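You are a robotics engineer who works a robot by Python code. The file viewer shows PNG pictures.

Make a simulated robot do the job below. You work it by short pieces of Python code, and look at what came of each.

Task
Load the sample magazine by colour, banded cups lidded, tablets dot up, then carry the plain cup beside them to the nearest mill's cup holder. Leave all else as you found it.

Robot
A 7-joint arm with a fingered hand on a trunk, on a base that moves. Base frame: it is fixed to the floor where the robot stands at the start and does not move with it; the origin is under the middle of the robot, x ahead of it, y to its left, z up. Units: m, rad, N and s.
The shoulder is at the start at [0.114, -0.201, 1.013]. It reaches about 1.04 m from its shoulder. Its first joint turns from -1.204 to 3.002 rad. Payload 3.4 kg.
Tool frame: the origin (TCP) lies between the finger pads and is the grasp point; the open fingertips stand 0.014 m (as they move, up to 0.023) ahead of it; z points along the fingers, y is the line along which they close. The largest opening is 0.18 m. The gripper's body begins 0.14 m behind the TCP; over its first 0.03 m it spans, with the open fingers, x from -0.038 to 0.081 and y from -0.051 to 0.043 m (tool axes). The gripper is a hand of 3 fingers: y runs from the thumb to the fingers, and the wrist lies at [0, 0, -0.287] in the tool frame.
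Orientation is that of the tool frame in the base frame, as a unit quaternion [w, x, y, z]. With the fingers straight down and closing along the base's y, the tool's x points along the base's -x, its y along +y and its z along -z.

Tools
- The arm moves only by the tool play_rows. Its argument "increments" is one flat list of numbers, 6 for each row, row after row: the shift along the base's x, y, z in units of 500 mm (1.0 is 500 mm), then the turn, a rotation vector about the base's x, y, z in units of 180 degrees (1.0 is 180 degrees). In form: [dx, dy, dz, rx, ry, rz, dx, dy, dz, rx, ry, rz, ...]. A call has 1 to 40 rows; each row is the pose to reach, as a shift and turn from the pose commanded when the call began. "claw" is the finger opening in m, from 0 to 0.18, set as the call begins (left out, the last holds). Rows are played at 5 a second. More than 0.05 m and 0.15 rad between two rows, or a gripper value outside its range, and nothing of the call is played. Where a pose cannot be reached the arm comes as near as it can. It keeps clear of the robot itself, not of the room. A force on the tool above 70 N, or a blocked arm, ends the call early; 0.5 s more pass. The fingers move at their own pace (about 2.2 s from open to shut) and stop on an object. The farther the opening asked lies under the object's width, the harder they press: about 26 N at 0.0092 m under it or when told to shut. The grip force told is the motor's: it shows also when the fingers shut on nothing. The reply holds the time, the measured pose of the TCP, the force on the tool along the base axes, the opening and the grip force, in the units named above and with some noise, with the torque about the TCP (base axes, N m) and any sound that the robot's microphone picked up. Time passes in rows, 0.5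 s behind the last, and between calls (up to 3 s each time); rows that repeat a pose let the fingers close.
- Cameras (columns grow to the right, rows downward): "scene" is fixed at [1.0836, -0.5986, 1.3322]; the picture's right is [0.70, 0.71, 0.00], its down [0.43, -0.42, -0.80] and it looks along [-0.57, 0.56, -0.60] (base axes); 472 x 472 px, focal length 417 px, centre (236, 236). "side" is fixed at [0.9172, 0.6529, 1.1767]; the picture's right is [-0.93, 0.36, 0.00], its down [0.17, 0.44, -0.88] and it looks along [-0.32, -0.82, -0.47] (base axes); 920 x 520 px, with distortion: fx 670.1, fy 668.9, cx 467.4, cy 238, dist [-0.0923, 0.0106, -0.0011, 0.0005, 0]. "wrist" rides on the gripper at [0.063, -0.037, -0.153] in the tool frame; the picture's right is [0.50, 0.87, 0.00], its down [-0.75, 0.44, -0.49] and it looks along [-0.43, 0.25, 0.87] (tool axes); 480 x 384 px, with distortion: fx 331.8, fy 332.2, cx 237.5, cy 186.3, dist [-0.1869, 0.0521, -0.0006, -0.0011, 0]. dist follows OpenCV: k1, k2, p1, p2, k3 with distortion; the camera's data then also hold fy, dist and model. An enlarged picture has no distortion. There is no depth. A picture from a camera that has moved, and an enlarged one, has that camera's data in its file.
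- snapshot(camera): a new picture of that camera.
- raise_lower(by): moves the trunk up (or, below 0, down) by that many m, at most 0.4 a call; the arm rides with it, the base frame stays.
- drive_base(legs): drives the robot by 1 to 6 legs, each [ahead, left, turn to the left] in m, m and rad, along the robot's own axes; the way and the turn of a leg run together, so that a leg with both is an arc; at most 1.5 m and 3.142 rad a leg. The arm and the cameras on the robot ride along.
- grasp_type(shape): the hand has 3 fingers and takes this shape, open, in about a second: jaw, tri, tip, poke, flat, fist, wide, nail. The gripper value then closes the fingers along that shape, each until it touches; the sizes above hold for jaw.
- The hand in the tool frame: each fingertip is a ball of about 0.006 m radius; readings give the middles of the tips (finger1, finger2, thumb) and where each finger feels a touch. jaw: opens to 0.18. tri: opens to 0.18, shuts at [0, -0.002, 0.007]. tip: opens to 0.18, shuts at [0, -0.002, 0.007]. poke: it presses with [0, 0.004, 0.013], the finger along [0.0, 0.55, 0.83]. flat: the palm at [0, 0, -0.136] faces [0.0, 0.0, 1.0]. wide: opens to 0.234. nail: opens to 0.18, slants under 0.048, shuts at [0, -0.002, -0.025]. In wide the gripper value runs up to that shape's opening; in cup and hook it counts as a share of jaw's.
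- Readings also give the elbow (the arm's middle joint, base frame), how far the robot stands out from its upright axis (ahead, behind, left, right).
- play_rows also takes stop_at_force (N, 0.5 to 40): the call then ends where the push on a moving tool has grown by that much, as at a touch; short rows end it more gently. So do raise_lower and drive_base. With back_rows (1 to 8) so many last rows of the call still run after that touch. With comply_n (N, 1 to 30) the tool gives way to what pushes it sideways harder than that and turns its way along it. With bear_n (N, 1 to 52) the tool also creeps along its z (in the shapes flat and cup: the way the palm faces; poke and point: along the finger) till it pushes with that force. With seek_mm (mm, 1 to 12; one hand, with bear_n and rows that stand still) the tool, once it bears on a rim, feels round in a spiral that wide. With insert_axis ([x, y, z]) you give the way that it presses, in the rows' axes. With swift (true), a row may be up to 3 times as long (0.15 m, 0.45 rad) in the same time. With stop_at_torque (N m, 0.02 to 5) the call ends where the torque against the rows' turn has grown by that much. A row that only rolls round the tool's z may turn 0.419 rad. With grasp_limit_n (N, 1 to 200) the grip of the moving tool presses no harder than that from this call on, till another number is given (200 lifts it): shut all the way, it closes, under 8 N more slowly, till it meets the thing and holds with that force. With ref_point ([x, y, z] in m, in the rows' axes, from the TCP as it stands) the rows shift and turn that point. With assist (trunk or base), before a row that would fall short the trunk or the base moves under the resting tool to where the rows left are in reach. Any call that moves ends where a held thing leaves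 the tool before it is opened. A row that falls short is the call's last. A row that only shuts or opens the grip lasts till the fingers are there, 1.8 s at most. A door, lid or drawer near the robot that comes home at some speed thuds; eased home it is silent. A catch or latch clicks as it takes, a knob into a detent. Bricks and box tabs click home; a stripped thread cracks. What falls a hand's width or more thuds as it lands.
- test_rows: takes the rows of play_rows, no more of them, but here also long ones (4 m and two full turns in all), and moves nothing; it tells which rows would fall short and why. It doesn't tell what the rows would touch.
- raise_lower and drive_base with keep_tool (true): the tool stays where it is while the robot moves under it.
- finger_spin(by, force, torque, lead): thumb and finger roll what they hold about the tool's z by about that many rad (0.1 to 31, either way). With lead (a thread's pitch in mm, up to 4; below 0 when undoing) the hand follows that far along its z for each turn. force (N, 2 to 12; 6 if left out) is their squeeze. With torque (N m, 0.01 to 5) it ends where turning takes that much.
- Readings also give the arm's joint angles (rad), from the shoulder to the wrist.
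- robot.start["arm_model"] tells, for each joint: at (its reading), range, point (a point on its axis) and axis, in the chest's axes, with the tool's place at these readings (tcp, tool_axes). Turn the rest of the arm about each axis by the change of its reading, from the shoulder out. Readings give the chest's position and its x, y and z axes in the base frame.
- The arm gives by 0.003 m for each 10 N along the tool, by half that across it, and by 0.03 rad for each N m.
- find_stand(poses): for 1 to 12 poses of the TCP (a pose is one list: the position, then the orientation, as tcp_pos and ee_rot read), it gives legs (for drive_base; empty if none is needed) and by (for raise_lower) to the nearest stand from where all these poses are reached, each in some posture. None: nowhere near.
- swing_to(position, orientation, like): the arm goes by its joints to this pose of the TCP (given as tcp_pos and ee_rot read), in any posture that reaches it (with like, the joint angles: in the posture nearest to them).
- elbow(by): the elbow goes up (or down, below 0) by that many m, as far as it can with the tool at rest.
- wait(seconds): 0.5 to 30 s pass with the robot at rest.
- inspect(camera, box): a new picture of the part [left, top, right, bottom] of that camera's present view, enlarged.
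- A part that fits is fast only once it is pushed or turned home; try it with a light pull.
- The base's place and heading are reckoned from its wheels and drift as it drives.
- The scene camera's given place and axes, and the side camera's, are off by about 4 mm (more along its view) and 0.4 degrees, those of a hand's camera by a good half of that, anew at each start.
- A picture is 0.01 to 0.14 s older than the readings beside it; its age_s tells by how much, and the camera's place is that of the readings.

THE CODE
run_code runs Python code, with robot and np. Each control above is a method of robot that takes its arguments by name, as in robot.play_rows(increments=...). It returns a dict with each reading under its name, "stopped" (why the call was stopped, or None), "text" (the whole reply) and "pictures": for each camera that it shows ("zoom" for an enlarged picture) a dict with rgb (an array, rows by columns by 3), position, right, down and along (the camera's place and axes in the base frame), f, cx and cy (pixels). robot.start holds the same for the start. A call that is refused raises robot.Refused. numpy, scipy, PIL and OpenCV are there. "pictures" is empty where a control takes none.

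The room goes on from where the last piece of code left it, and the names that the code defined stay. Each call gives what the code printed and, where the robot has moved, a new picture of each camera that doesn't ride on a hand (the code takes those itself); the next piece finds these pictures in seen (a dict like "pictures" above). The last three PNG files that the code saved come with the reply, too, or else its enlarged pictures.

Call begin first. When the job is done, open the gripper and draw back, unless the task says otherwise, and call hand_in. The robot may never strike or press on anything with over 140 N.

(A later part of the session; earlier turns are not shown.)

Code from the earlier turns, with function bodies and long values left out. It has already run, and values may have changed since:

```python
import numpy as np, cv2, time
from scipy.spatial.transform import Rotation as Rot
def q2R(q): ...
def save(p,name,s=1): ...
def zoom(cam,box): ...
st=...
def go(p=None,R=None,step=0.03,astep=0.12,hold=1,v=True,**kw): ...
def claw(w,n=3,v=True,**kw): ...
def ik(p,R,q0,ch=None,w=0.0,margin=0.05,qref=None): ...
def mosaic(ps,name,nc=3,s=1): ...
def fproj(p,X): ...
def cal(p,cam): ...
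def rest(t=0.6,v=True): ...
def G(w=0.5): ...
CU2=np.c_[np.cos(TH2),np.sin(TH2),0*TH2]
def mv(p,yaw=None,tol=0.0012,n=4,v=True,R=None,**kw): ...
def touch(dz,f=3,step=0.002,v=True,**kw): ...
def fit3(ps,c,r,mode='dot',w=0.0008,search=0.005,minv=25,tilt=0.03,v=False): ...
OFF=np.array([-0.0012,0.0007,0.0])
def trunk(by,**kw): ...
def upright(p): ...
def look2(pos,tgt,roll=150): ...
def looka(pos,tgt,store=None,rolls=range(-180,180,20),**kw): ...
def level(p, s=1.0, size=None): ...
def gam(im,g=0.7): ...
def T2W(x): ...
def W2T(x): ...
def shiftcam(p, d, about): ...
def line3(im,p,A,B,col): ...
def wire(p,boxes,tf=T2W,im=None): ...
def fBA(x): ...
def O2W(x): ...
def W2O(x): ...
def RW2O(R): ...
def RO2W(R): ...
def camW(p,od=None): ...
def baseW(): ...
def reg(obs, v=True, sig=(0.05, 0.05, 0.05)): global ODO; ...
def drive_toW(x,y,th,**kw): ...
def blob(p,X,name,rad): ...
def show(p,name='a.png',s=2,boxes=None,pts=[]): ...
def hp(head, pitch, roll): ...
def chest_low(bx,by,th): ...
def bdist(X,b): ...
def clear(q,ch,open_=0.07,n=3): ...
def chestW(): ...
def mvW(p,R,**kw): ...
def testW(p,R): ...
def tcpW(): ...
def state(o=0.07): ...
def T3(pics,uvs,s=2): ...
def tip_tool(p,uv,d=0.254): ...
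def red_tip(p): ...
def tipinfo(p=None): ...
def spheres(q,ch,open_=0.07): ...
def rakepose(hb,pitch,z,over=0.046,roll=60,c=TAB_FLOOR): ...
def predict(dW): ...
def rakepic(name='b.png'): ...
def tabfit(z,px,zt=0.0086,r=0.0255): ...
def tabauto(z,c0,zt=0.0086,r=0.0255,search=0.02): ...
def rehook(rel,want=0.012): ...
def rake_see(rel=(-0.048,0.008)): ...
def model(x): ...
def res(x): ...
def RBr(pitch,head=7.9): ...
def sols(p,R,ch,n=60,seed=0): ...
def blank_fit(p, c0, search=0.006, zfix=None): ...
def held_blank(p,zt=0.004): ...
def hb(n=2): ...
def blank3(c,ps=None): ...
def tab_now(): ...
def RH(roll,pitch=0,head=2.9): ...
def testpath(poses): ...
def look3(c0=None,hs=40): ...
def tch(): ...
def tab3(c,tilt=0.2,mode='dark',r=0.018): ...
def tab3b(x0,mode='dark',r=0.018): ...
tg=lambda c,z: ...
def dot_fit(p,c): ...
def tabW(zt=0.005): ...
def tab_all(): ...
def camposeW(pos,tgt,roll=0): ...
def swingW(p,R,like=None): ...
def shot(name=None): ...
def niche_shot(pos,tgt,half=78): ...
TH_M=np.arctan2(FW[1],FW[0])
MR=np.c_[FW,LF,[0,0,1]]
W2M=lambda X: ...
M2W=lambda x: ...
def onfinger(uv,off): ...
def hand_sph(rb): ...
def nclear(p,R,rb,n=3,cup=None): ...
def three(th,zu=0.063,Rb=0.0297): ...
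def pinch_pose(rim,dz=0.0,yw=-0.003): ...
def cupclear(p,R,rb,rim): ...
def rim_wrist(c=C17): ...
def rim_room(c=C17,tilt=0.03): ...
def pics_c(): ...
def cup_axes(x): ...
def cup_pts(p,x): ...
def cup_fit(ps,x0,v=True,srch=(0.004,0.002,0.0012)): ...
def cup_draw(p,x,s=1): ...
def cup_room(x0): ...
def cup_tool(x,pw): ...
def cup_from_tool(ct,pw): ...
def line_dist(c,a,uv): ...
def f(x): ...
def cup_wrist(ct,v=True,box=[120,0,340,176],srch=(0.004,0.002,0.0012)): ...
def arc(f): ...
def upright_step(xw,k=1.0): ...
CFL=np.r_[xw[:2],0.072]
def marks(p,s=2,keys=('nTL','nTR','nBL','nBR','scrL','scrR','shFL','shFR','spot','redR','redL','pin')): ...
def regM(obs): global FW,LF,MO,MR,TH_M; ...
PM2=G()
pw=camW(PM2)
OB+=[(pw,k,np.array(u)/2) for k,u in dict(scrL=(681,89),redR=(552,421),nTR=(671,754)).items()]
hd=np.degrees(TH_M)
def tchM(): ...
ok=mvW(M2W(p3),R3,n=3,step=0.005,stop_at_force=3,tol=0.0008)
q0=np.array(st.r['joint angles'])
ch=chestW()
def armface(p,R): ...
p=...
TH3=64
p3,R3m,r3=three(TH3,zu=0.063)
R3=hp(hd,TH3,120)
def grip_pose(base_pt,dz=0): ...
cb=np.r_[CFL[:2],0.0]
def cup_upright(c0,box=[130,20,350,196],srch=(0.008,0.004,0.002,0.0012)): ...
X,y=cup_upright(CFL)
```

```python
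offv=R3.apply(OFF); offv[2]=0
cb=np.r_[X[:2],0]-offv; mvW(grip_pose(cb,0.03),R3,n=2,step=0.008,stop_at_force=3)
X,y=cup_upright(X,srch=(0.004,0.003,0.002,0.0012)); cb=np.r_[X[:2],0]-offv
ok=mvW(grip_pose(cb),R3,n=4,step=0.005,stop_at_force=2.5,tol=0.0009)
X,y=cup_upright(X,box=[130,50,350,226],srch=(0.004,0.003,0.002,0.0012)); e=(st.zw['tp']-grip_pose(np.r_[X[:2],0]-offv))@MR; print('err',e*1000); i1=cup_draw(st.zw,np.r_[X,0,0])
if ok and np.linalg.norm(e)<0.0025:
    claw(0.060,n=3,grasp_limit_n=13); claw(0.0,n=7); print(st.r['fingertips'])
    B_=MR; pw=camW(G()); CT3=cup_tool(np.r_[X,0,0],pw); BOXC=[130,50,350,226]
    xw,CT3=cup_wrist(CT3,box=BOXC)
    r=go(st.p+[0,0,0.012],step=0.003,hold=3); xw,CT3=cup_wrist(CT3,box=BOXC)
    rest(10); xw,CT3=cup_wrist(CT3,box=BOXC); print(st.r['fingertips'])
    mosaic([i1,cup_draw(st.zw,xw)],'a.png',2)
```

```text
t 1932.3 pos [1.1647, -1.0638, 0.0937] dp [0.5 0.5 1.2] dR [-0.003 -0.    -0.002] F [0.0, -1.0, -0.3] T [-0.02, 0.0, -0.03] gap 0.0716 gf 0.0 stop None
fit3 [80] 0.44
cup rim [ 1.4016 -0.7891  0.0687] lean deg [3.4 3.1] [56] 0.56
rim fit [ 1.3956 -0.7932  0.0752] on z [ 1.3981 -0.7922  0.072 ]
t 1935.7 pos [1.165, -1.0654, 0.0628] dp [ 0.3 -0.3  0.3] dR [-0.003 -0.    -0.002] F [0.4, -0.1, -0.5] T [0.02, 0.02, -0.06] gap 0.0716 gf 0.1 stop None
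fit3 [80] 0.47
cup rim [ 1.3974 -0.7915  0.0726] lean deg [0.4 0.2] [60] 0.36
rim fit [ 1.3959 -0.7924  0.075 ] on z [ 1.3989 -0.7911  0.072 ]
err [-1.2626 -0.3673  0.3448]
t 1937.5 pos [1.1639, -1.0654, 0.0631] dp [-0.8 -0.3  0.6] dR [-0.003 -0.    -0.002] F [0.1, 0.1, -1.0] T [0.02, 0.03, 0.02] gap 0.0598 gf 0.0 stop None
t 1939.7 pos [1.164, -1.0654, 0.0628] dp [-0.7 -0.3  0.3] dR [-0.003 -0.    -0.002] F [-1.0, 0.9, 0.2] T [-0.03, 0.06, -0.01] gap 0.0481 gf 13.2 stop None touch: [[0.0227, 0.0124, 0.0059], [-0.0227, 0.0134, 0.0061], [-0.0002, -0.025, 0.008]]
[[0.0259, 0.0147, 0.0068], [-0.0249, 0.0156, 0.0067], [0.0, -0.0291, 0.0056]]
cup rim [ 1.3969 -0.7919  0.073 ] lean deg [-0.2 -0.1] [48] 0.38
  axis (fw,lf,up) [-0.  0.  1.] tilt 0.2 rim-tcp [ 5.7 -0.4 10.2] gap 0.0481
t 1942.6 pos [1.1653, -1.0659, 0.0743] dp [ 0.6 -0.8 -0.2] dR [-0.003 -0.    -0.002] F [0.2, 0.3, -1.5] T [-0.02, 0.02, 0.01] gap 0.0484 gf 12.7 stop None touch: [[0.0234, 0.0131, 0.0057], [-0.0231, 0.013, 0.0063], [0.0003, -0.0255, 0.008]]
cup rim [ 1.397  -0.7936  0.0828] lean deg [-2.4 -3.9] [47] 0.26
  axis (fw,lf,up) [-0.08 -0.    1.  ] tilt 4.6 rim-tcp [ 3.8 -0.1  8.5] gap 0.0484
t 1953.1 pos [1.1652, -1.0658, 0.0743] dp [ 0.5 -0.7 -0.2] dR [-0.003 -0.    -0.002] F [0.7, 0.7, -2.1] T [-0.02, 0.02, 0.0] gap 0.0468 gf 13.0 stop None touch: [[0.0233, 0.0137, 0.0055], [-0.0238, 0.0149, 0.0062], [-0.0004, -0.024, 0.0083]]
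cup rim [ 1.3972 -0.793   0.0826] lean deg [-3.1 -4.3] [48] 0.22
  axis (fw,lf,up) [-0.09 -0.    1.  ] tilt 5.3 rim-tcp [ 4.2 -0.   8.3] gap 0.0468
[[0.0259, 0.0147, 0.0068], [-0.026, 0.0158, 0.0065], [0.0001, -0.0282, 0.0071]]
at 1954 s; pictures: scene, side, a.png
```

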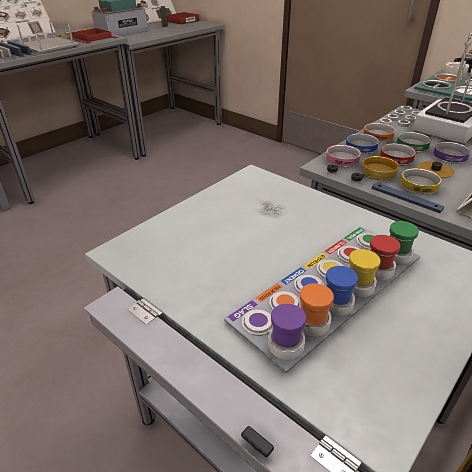

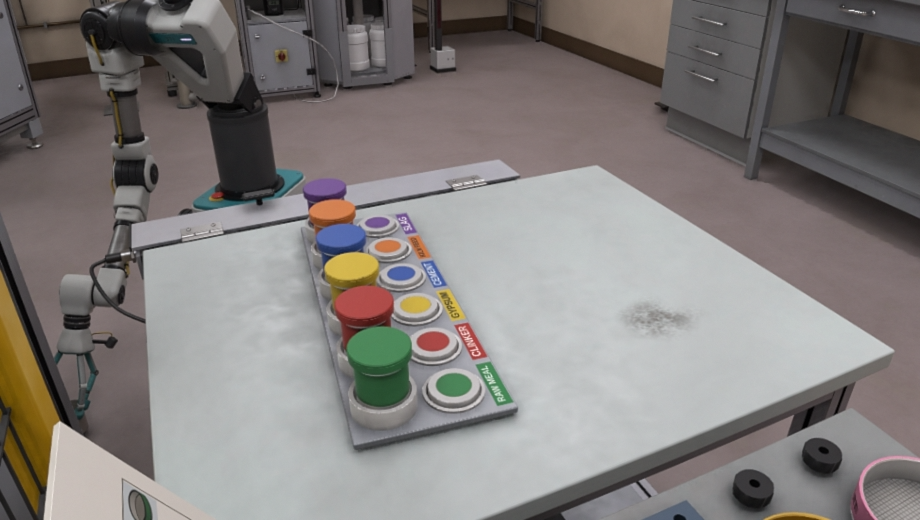

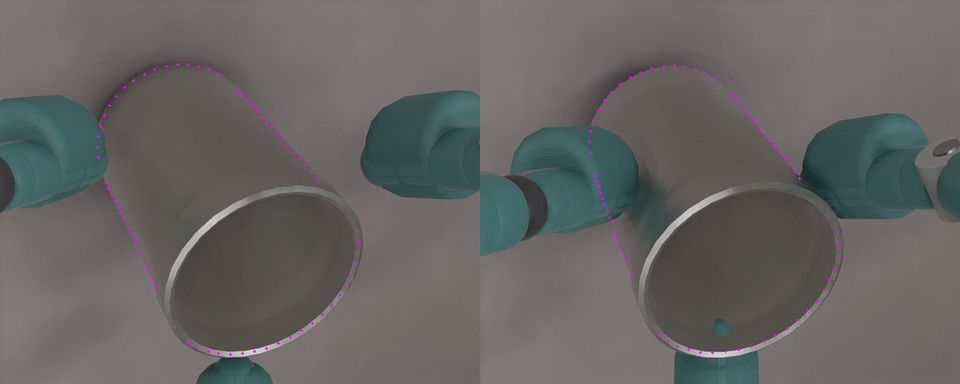

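```python
R4=hp(hd,67.5,120)
def base_in_M(x):
    c,a=cup_axes(x); return W2M(c-a*0.072),a@MR
def pose_for(bM,R,ct): return M2W(bM)-R.apply(ct[0]-0.072*ct[1])
t=O2W(st.p); r=go(W2O([t[0],t[1],M2W([0,0,0.08])[2]]),step=0.015,v=False)
xw,CT3=cup_wrist(CT3,box=BOXC)
tg1=pose_for([-0.11,0,0.014],R4,CT3); print(W2M(tg1),testpath([(tg1,R4),(pose_for([0,0,0.014],R4,CT3),R4),(pose_for([0,0,0],R4,CT3),R4)]))
mvW(tg1,R4,n=3,step=0.012,astep=0.03,tol=0.0009); xw,CT3=cup_wrist(CT3,box=BOXC); print(base_in_M(xw),st.r['joint angles'])
PM3=G(); save(marks(camW(PM3)),'a.png')
RM=Rot.from_matrix(MR.T)*R4
for b_ in ([-0.04,0,0.014],[0,0,0.014],[0,0,0]): print(b_,nclear(W2M(pose_for(b_,R4,CT3)),RM,[0.0302]*3,4))
```

```text
cup rim [ 1.3995 -0.7899  0.4802] lean deg [-1.5 -3.7] [36] 0.29
  axis (fw,lf,up) [-0.07 -0.02  1.  ] tilt 4.0 rim-tcp [7.5 0.1 5. ] gap 0.0472
[-0.1184 -0.0015  0.0814] every row is in reach
fingertips at the last pose, as now bent (base frame): [[1.423, -0.827, 0.462], [1.459, -0.864, 0.462], [1.413, -0.873, 0.445]]
t 1966.8 pos [1.3501, -0.9333, 0.4766] dp [0.1 1.  0.6] dR [-0.006 -0.002  0.006] F [0.0, 0.2, -1.9] T [0.01, 0.03, 0.0] gap 0.0472 gf 12.9 stop None touch: [[0.0226, 0.0134, 0.0063], [-0.023, 0.014, 0.0062], [0.0001, -0.0244, 0.0077]]
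cup rim [ 1.5615 -0.6301  0.4813] lean deg [ 0.2 -1.4] [47] 0.21
  axis (fw,lf,up) [-0.02 -0.02  1.  ] tilt 1.5 rim-tcp [ 9.7 -0.8  5.7] gap 0.0473
(array([-0.1086, -0.0031,  0.0147]), array([-0.0186, -0.0172,  0.9997])) [1.197, 0.108, -0.284, 1.534, 0.168, -1.71, 0.253]
nTL [1533.  365.]; nTR [699. 848.]; nBL [740.  47.]; nBR [483. 416.]; scrL [762. 133.]; scrR [499. 482.]; shFL [699.  51.]; shFR [449. 417.]; spot [631. 287.]; redR [617. 475.]; redL [807. 246.]; pin [560. 416.]; [-0.04, 0, 0.014] [(3.1, 'blockR', 'k1_1'), (4.6, 'blockL', 'k1_0'), (24.6, 'pin', 'pad1'), (25.7, 'funnel', 'pad0')]
[0, 0, 0.014] [(3.1, 'blockR', 'k1_1'), (4.6, 'blockL', 'k1_0'), (13.2, 'funnel', 'prox0'), (22.1, 'faceT', 'prox0')]
[0, 0, 0] [(0.5, 'blockR', 'mid1'), (2.0, 'blockL', 'mid0'), (12.1, 'funnel', 'prox0'), (26.7, 'back', 'pad0')]
at 1968 s; pictures: scene, side, a.png
```

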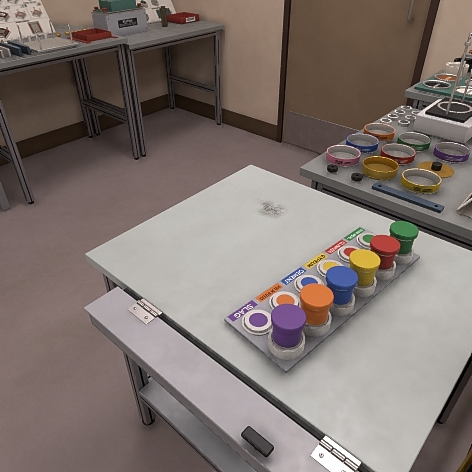

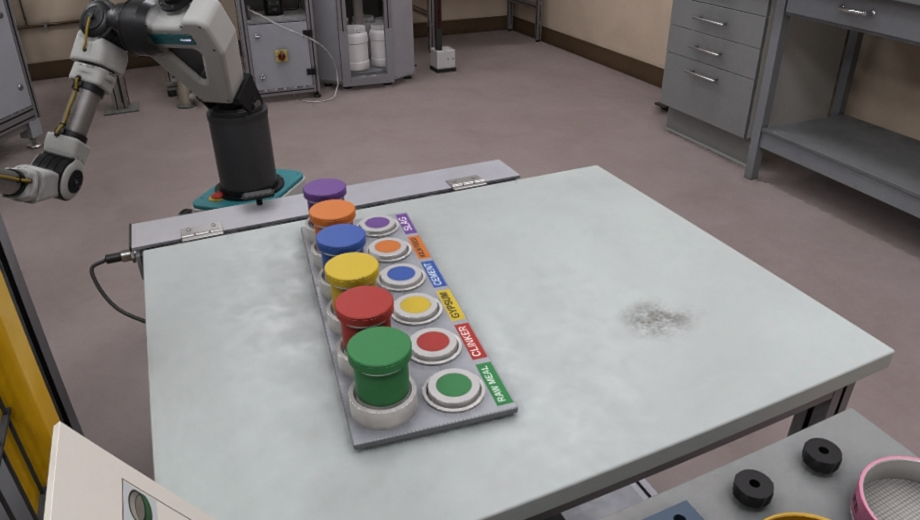

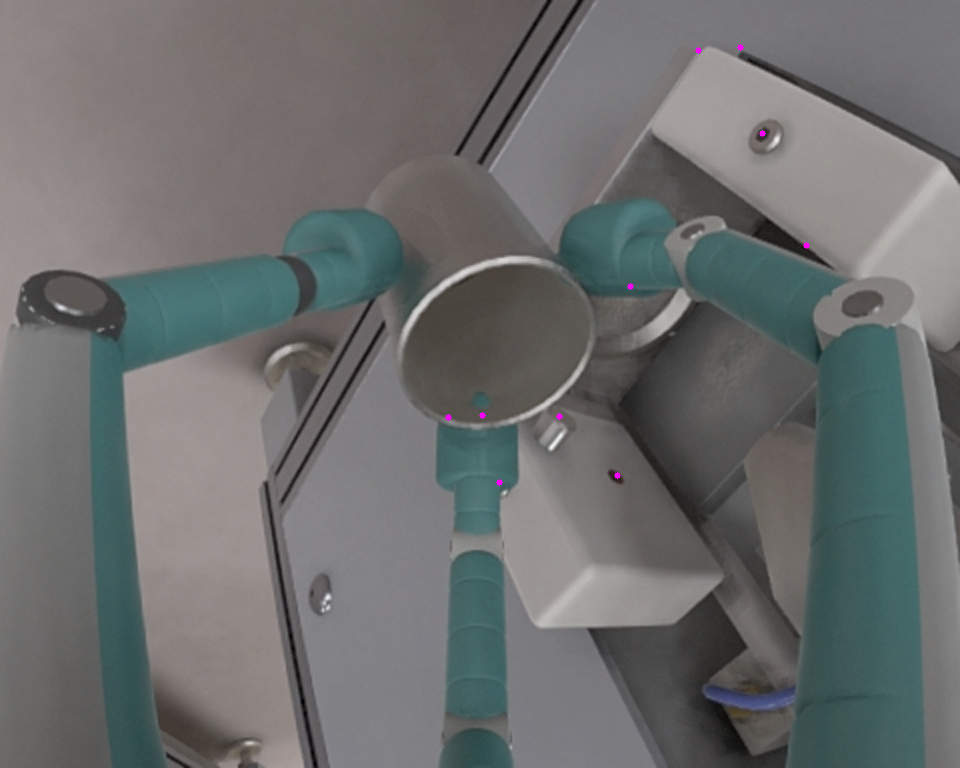

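```python
def tcp_for(bx,bz,ct):
    t=W2M(pose_for([bx,0,bz],R4,ct)); t[1]=np.clip(t[1],-0.001,0.001)*0.5; return M2W(t)
mvW(tcp_for(-0.085,0.013,CT3),R4,n=3,step=0.006,tol=0.0008,stop_at_force=3); print(W2M(tcpW()))
ok=mvW(tcp_for(-0.001,0.013,CT3),R4,n=2,step=0.005,tol=0.0012,stop_at_force=3); print(W2M(tcpW()),tchM())
xw,CT3=cup_wrist(CT3,box=BOXC); print(base_in_M(xw))
def ringdraw(z,x,s=2):
    im=cup_draw(z,x,s)
    for r_,zz in ((0.031,0.0045),(0.0365,0.0045)):
        for u in fproj(z,M2W(np.c_[CU2[::2,:2]*r_+[-0.0005,0],np.full(48,zz)]))*s: cv2.circle(im,(int(u[0]),int(u[1])),1,(0,255,0),-1)
    return im
save(ringdraw(st.zw,xw),'a.png'); save(marks(st.pw),'b.png')
```

```text
t 1971.0 pos [1.3658, -0.9185, 0.4739] dp [ 0.7 -0.6  0. ] dR [ 0.003  0.005 -0.003] F [-0.2, 0.1, -2.2] T [0.01, 0.0, 0.0] gap 0.0473 gf 13.5 stop None touch: [[0.0233, 0.0138, 0.006], [-0.0232, 0.0137, 0.0056], [0.0003, -0.024, 0.008]]
[-0.0961 -0.0013  0.0793]
t 1976.5 pos [1.4259, -0.8589, 0.4732] dp [ 0.8  0.2 -0.7] dR [-0.003 -0.003 -0.003] F [0.3, 0.0, -1.0] T [0.01, 0.04, -0.01] gap 0.0473 gf 13.2 stop None touch: [[0.0231, 0.0136, 0.0057], [-0.0228, 0.0139, 0.0048], [0.0005, -0.024, 0.0079]]
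[-0.0114 -0.0008  0.0786] [array([ 3.4, 22.3, 78.4]), array([  3.2, -23.6,  79.6]), array([-30.6,  -0.3,  62.1])]
cup rim [ 1.6224 -0.5422  0.4786] lean deg [-0.1 -2. ] [36] 0.24
  axis (fw,lf,up) [-0.03 -0.02  1.  ] tilt 2.0 rim-tcp [ 8.5 -1.8  5.5] gap 0.0473
(array([-0.0009, -0.0011,  0.012 ]), array([-0.0292, -0.0195,  0.9994]))
nTL [2571.  -66.]; nTR [455. 954.]; nBL [566. -98.]; nBR [304. 381.]; scrL [487. -68.]; scrR [227. 448.]; shFL [ 461. -125.]; shFR [220. 375.]; spot [429. 205.]; redR [398. 443.]; redL [604. 111.]; pin [305. 363.];
at 1977 s; pictures: scene, side, a.png, b.png
```

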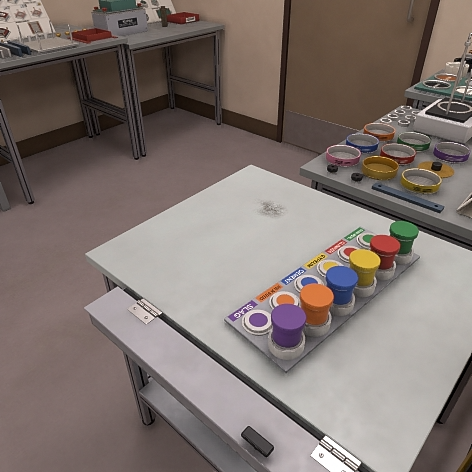

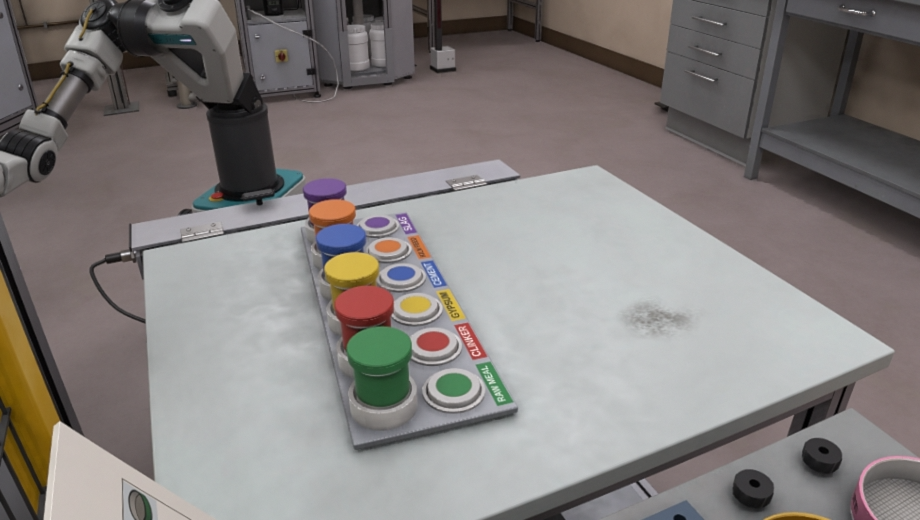

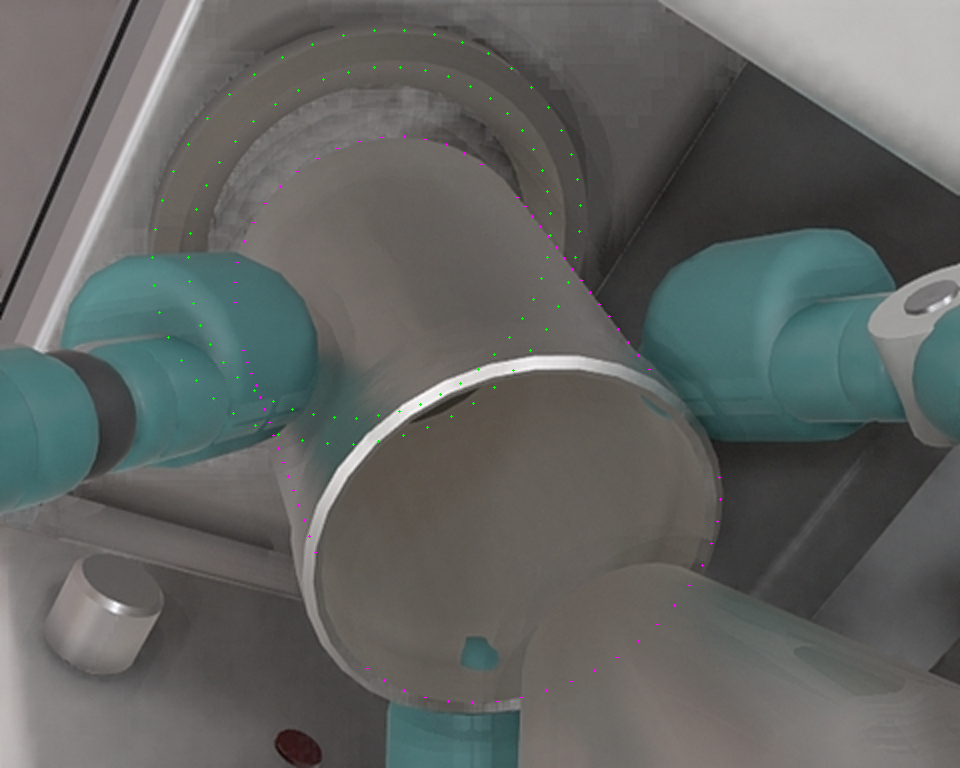

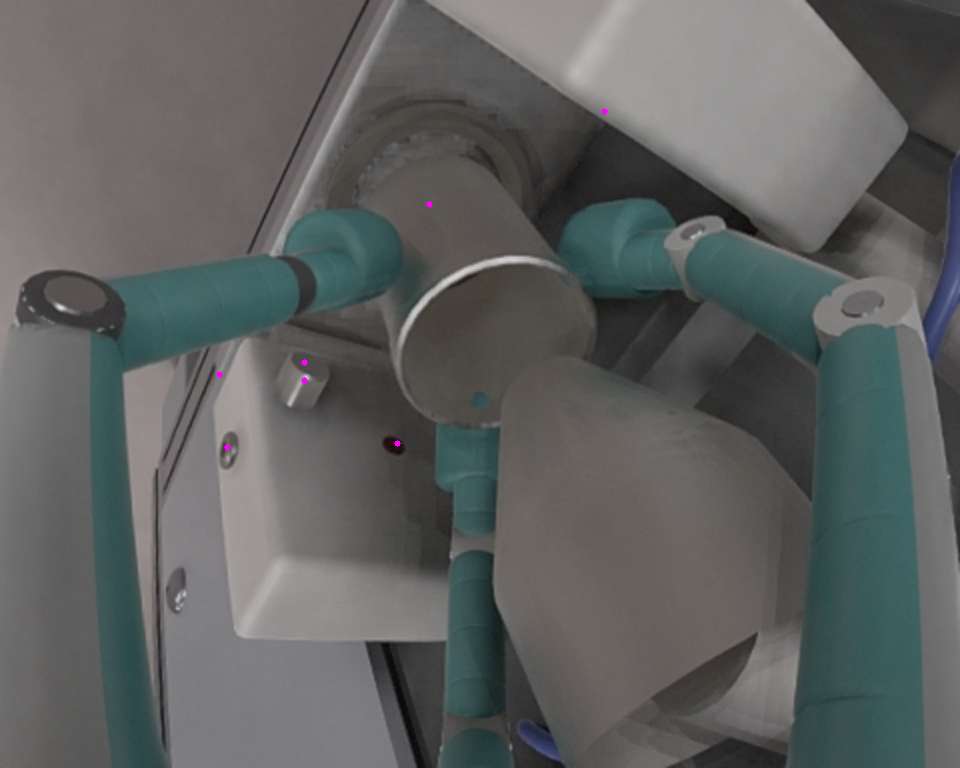

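```python
import inspect as _i
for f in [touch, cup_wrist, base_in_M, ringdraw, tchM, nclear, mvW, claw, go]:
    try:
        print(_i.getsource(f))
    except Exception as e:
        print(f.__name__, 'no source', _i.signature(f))
p,R=tcpW()
print(W2M(p))
xw,CT3=cup_wrist(CT3,box=BOXC); print(base_in_M(xw))
ringdraw(st.zw,xw)
print(tchM())
```

```text
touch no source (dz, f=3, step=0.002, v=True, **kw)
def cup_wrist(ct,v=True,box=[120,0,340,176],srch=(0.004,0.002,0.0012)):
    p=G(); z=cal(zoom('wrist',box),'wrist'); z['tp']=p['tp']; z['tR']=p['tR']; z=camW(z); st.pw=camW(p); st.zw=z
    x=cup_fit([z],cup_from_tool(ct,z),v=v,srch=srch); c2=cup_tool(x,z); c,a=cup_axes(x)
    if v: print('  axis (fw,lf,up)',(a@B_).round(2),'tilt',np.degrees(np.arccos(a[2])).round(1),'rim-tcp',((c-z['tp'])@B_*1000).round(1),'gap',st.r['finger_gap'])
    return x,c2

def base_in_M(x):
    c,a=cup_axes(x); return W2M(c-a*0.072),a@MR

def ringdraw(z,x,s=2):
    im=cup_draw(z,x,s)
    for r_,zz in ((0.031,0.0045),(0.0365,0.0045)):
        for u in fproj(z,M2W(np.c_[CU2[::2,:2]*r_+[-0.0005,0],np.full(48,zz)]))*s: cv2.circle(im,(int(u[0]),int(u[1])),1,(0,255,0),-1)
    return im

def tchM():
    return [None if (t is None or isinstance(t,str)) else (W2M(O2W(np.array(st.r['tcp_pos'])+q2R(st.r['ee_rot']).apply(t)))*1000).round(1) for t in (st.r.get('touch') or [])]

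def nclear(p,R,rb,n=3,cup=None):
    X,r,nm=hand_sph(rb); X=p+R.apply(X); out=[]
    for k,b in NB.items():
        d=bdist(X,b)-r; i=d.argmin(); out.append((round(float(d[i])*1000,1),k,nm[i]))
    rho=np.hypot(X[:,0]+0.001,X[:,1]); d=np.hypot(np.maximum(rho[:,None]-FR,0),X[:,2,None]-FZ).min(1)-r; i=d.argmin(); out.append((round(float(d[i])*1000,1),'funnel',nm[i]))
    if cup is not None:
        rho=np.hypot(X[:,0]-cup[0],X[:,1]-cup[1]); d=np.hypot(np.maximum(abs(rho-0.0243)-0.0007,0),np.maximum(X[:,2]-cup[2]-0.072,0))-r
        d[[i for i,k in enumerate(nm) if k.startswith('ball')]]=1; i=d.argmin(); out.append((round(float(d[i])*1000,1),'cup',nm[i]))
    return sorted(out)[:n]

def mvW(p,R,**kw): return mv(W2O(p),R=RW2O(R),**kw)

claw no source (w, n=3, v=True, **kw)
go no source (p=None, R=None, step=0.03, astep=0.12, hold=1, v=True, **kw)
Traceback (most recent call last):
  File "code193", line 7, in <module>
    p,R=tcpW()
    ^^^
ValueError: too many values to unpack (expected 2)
at 1977 s; pictures: none, as the robot has not moved
```

```python
print(tcpW())
xw,CT3=cup_wrist(CT3,box=BOXC); print(base_in_M(xw))
im=ringdraw(st.zw,xw)
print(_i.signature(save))
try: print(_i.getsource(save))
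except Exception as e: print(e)
print(tchM())
from PIL import Image
Image.fromarray(np.asarray(im).astype(np.uint8)).save('ring.png')
Image.fromarray(st.pw['rgb']).save('wr.png')
```

```text
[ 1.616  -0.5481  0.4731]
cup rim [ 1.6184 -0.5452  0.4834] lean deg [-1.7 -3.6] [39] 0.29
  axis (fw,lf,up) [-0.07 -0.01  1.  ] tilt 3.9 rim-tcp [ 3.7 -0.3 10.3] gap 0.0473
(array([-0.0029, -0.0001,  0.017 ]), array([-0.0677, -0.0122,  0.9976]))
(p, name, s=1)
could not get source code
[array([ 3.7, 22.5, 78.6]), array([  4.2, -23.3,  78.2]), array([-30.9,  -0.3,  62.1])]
at 1977 s; pictures: scene, side, ring.png, wr.png
```

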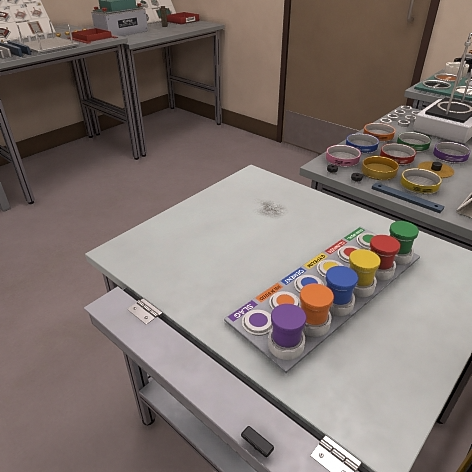

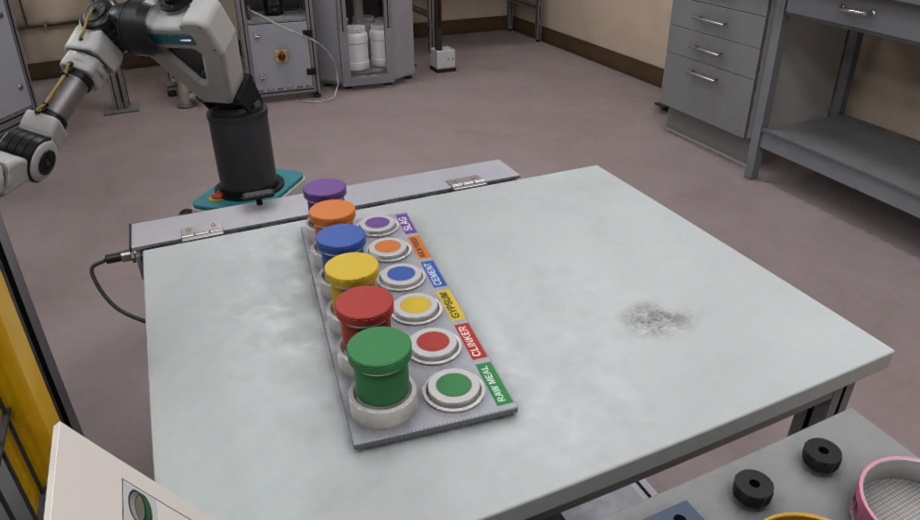

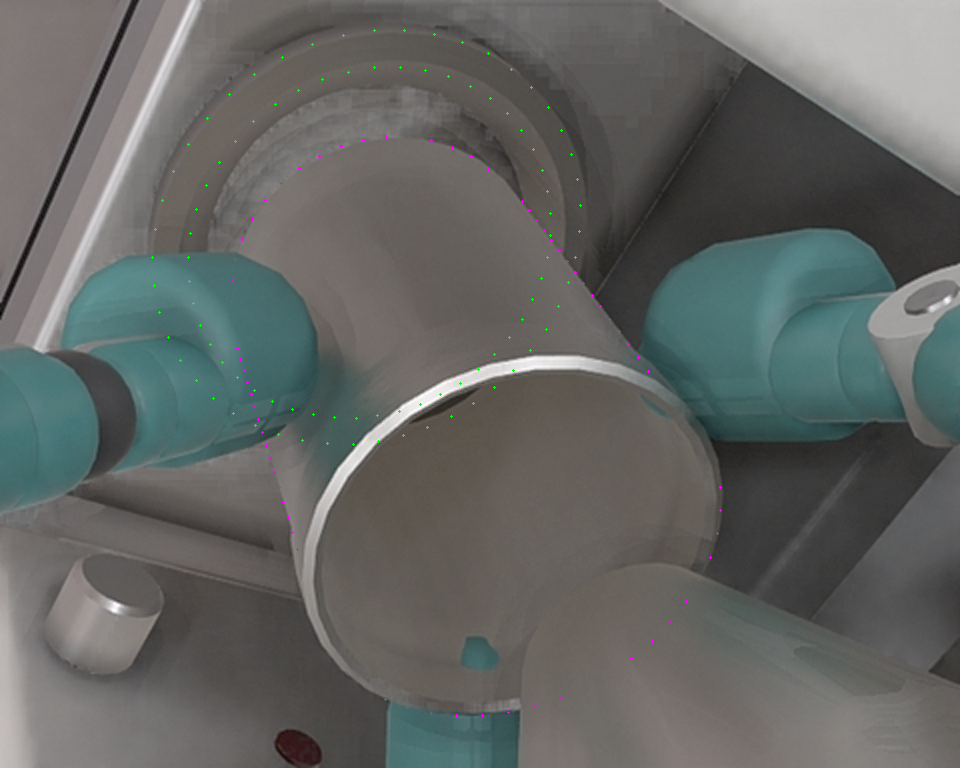

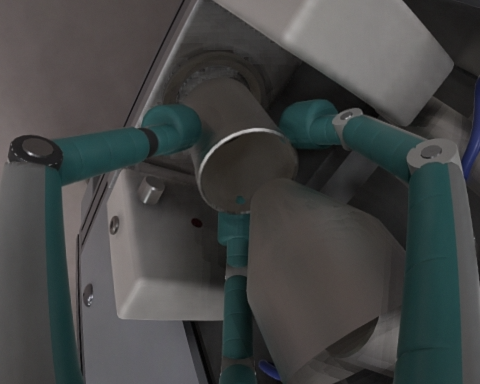

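```python
print(W2M(tcpW()))
r=touch(-0.018,f=3,step=0.001)
print(W2M(tcpW()))
xw,CT3=cup_wrist(CT3,box=BOXC); print(base_in_M(xw))
im=ringdraw(st.zw,xw)
print(tchM())
Image.fromarray(np.asarray(im).astype(np.uint8)).save('ring.png')
Image.fromarray(st.pw['rgb']).save('wr.png')
```

```text
[-0.0115 -0.0007  0.0785]
t 1981.7 pos [1.4249, -0.8588, 0.4591] dp [-0.2  0.3  0. ] dR [-0.002 -0.002 -0.003] F [-0.3, -0.8, 0.4] T [0.03, 0.06, -0.05] gap 0.0478 gf 13.0 stop stopped in row 18: the force on the tool changed by as much as was asked; the commanded pose now lies on the row's line, as far along as the tool got touch: [[0.0225, 0.0137, 0.0057], [-0.0234, 0.0135, 0.006], [-0.0005, -0.024, 0.0074]]
[-0.0121 -0.      0.0645]
cup rim [ 1.6167 -0.5457  0.4697] lean deg [-1.1 -3.8] [45] 0.26
  axis (fw,lf,up) [-0.07 -0.02  1.  ] tilt 4.0 rim-tcp [ 3.3  0.4 11.3] gap 0.0478
(array([-0.0045,  0.0018,  0.0033]), array([-0.0651, -0.0232,  0.9976]))
[array([ 3.1, 23.5, 64.1]), array([  2.3, -23.9,  63.4]), array([-31.6,  -0.5,  47.4])]
at 1982 s; pictures: scene, side, ring.png, wr.png
```

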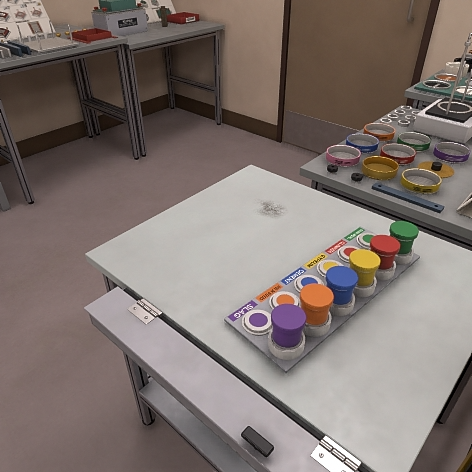

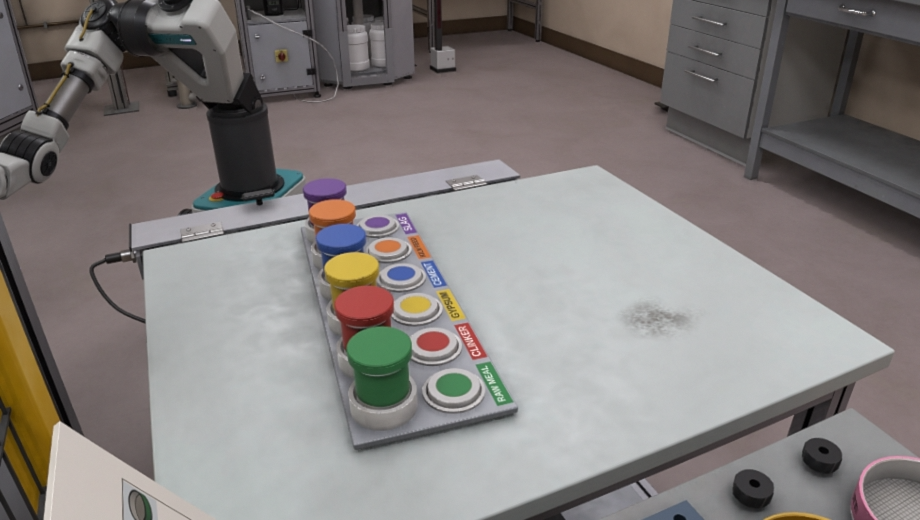

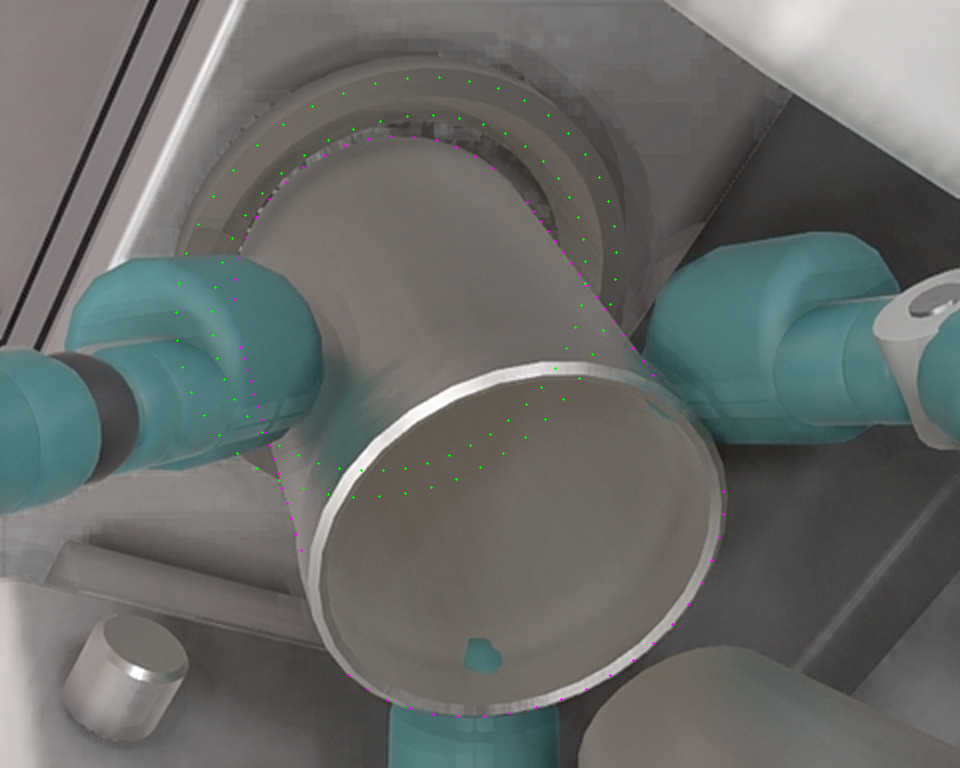

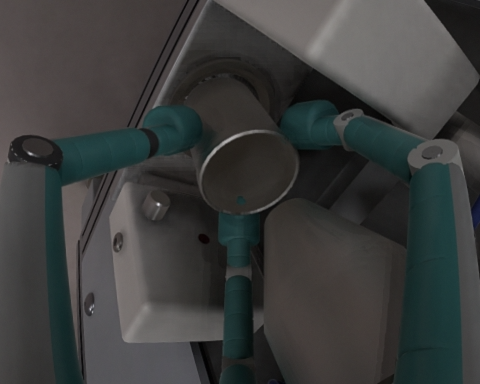

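```python
r=claw(0.055,n=5)
print(tchM(), st.r['finger_gap'])
xw,CT3=cup_wrist(CT3,box=BOXC); print(base_in_M(xw))
im=ringdraw(st.zw,xw)
Image.fromarray(np.asarray(im).astype(np.uint8)).save('ring.png')
Image.fromarray(st.pw['rgb']).save('wr.png')
print({k:v for k,v in st.r.items() if k not in ('pictures','text')})
```

```text
t 1983.9 pos [1.4248, -0.8591, 0.4582] dp [-0.3  0.  -0.9] dR [-0.003 -0.004 -0.001] F [0.9, 1.5, 0.3] T [-0.01, -0.01, 0.02] gap 0.0549 gf 0.1 stop None touch: [[0.0589, 0.0314, -0.0377], [-0.0589, 0.0302, -0.037], -]
[array([  2.3,  59. , 110.1]), array([  1.3, -58.8, 109.6]), None] 0.0549
cup rim [ 1.6185 -0.5423  0.4687] lean deg [ 0.6 -0.5] [51] 0.36
  axis (fw,lf,up) [-0.   -0.01  1.  ] tilt 0.7 rim-tcp [ 6.9  0.9 10.5] gap 0.055
(array([-0.0053,  0.0016,  0.0021]), array([-0.0008, -0.0127,  0.9999]))
{'stopped': None, 't': 1984.4, 'tcp_pos': [1.4249, -0.8591, 0.4582], 'ee_rot': [0.078, 0.38, 0.904, 0.179], 'force': [0.1, 1.3, -0.7], 'mean force': [0.06, 1.31, -0.44], 'ft_torque': [-0.05, -0.01, 0.03], 'finger_gap': 0.055, 'gripper_force': 0.0, 'shape': 'jaw', 'fingertips': [[0.0291, 0.0176, 0.0058], [-0.0288, 0.0184, 0.007], [-0.0006, -0.031, 0.0064]], 'touch': [[0.0588, 0.0302, -0.0389], [-0.0595, 0.0302, -0.0371], None], 'joint angles': [1.48, 0.059, -0.346, 0.962, 0.216, -1.422, 0.229], 'elbow': [1.0835, -1.192, 0.6697], 'trunk travel left (down, up)': [-0.003, 0.539], 'robot x, y, heading': [0.5758, -1.3803, 0.75], 'stands out': [1.006, 0.285, 0.269, 0.285], 'chest position': [0.7032, -1.265, 0.8962], 'chest axes': [[0.6051, 0.5697, -0.5562], [-0.6842, 0.7293, 0.0027], [0.4071, 0.3789, 0.8311]], 'short': False}
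at 1984 s; pictures: scene, side, ring.png, wr.png
```

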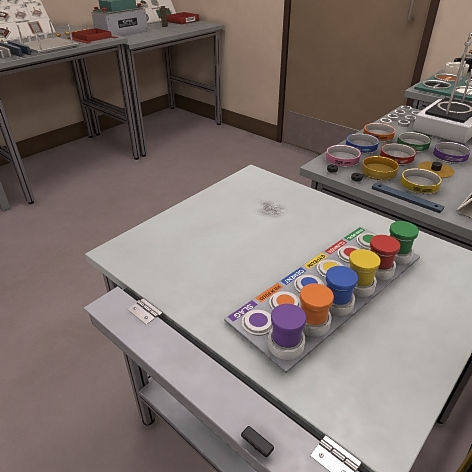

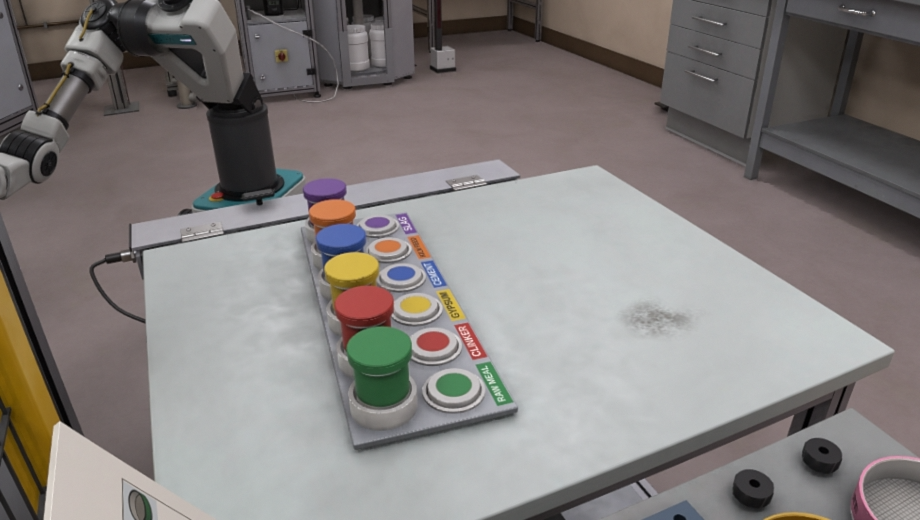

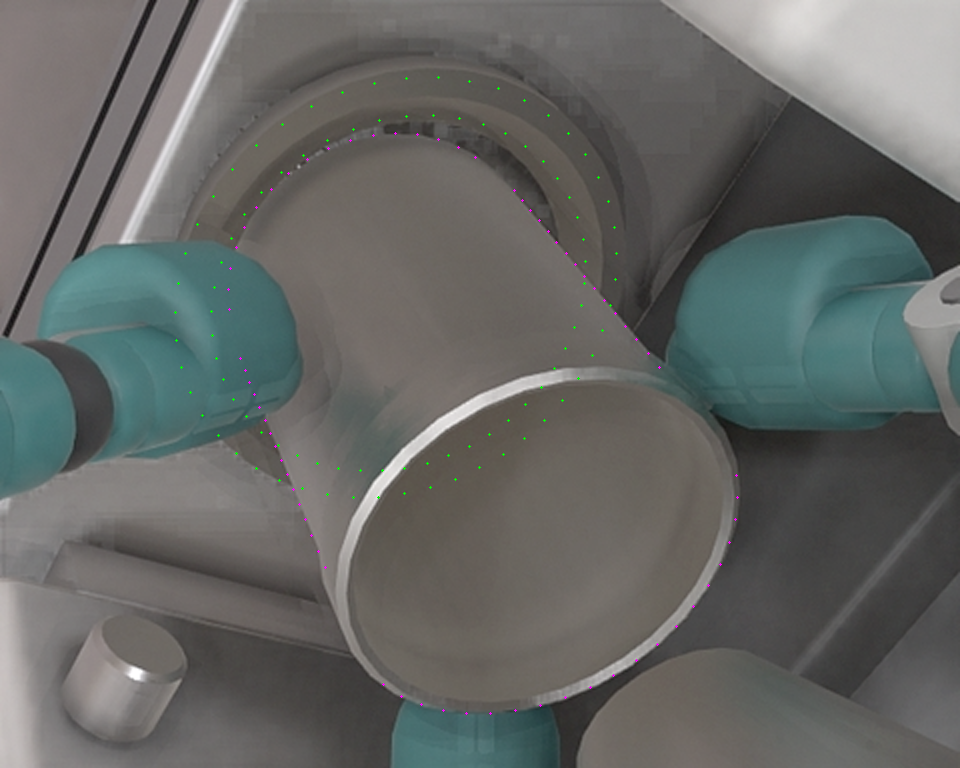

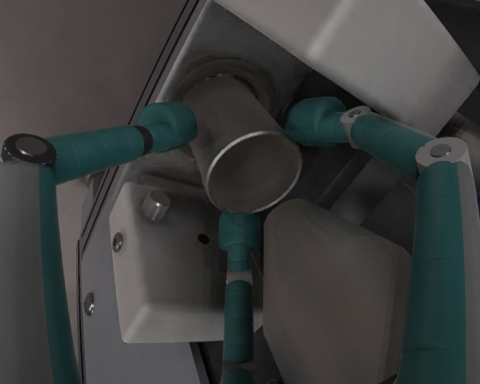

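```python
pM=W2M(tcpW()); print(pM)
RM4=Rot.from_matrix(MR.T)*R4
for dz in (0,0.008,0.014,0.017,0.02):
    for dx in (0,-0.01,-0.03,-0.06):
        try: print(dz,dx,nclear(pM+[dx,0,dz],RM4,[0.0335]*3,n=4,cup=[-0.002,0.001,0]))
        except Exception as e: print(e); break
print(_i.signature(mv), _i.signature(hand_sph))
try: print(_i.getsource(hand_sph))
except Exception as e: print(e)
```

```text
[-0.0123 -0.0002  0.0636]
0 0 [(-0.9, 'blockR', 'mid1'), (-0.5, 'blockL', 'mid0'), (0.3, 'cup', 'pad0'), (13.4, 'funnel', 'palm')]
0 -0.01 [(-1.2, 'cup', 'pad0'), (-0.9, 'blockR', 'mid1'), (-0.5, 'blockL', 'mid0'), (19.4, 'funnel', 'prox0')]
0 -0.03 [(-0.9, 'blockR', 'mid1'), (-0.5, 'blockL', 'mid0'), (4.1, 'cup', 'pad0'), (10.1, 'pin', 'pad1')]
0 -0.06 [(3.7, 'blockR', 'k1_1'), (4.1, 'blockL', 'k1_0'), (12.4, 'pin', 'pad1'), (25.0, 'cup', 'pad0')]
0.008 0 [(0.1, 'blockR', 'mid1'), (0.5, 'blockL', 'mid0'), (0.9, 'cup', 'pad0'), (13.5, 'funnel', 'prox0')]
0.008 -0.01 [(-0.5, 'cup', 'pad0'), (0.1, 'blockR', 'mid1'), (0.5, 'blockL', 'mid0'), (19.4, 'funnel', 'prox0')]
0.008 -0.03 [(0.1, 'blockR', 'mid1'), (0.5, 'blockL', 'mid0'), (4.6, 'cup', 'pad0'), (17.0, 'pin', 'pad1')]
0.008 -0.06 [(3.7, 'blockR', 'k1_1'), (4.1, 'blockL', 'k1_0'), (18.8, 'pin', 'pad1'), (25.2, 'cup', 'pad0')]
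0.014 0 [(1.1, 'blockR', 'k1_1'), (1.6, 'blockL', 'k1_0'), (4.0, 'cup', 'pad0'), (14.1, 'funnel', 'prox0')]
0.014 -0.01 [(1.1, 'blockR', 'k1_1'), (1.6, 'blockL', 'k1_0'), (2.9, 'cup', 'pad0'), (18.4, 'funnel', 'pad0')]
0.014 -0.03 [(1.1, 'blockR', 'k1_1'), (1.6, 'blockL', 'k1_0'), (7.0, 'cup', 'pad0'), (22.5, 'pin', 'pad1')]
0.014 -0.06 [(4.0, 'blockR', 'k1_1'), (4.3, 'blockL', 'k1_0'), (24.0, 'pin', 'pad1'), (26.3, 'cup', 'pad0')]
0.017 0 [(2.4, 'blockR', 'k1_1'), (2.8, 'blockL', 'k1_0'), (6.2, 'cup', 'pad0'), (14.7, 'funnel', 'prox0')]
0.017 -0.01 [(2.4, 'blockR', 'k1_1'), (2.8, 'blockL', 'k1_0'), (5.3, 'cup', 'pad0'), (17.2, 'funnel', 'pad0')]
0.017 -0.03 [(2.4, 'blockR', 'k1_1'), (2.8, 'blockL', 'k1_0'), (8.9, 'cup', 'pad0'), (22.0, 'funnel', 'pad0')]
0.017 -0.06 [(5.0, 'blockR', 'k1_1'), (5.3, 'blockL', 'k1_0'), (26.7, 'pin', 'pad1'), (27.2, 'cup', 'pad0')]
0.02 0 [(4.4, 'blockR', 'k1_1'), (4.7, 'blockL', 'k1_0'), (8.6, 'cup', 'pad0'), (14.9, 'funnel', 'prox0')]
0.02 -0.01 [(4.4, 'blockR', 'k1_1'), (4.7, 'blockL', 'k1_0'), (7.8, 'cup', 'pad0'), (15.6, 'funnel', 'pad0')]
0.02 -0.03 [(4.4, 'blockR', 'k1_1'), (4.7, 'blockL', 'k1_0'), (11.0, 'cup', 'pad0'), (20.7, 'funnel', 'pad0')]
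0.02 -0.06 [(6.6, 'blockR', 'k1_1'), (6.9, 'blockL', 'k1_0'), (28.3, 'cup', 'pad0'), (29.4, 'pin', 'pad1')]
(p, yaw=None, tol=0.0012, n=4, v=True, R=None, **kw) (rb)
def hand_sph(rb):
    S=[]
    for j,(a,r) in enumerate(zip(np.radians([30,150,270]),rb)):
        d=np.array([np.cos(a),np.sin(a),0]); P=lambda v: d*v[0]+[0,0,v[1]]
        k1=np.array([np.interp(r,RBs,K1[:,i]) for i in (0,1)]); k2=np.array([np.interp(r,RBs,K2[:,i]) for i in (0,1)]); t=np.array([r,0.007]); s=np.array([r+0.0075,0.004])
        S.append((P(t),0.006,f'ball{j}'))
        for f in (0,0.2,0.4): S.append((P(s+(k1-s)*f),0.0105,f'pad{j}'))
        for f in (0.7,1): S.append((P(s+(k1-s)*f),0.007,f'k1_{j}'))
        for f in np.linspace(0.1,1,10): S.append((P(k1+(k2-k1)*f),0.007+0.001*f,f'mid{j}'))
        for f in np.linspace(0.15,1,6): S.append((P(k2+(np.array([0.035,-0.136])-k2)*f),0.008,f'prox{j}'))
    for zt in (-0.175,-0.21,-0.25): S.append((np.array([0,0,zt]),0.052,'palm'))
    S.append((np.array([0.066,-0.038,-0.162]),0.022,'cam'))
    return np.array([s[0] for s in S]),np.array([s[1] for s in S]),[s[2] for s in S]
at 1984 s; pictures: none, as the robot has not moved
```

```python
r=touch(0.020,f=4,step=0.002)
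print(W2M(tcpW()), tchM())
p=G(); z=zoom('wrist',[120,0,340,176])
Image.fromarray(p['rgb']).save('wr.png'); Image.fromarray(z['rgb']).save('ring.png')
```

```text
t 1987.0 pos [1.4254, -0.86, 0.4803] dp [ 0.3 -0.9  1.2] dR [ 0.001 -0.003 -0.   ] F [-0.6, 0.5, 0.3] T [-0.03, -0.01, 0.01] gap 0.0544 gf 0.1 stop None
[-0.0125 -0.0012  0.0857] []
at 1988 s; pictures: scene, side, wr.png, ring.png
```

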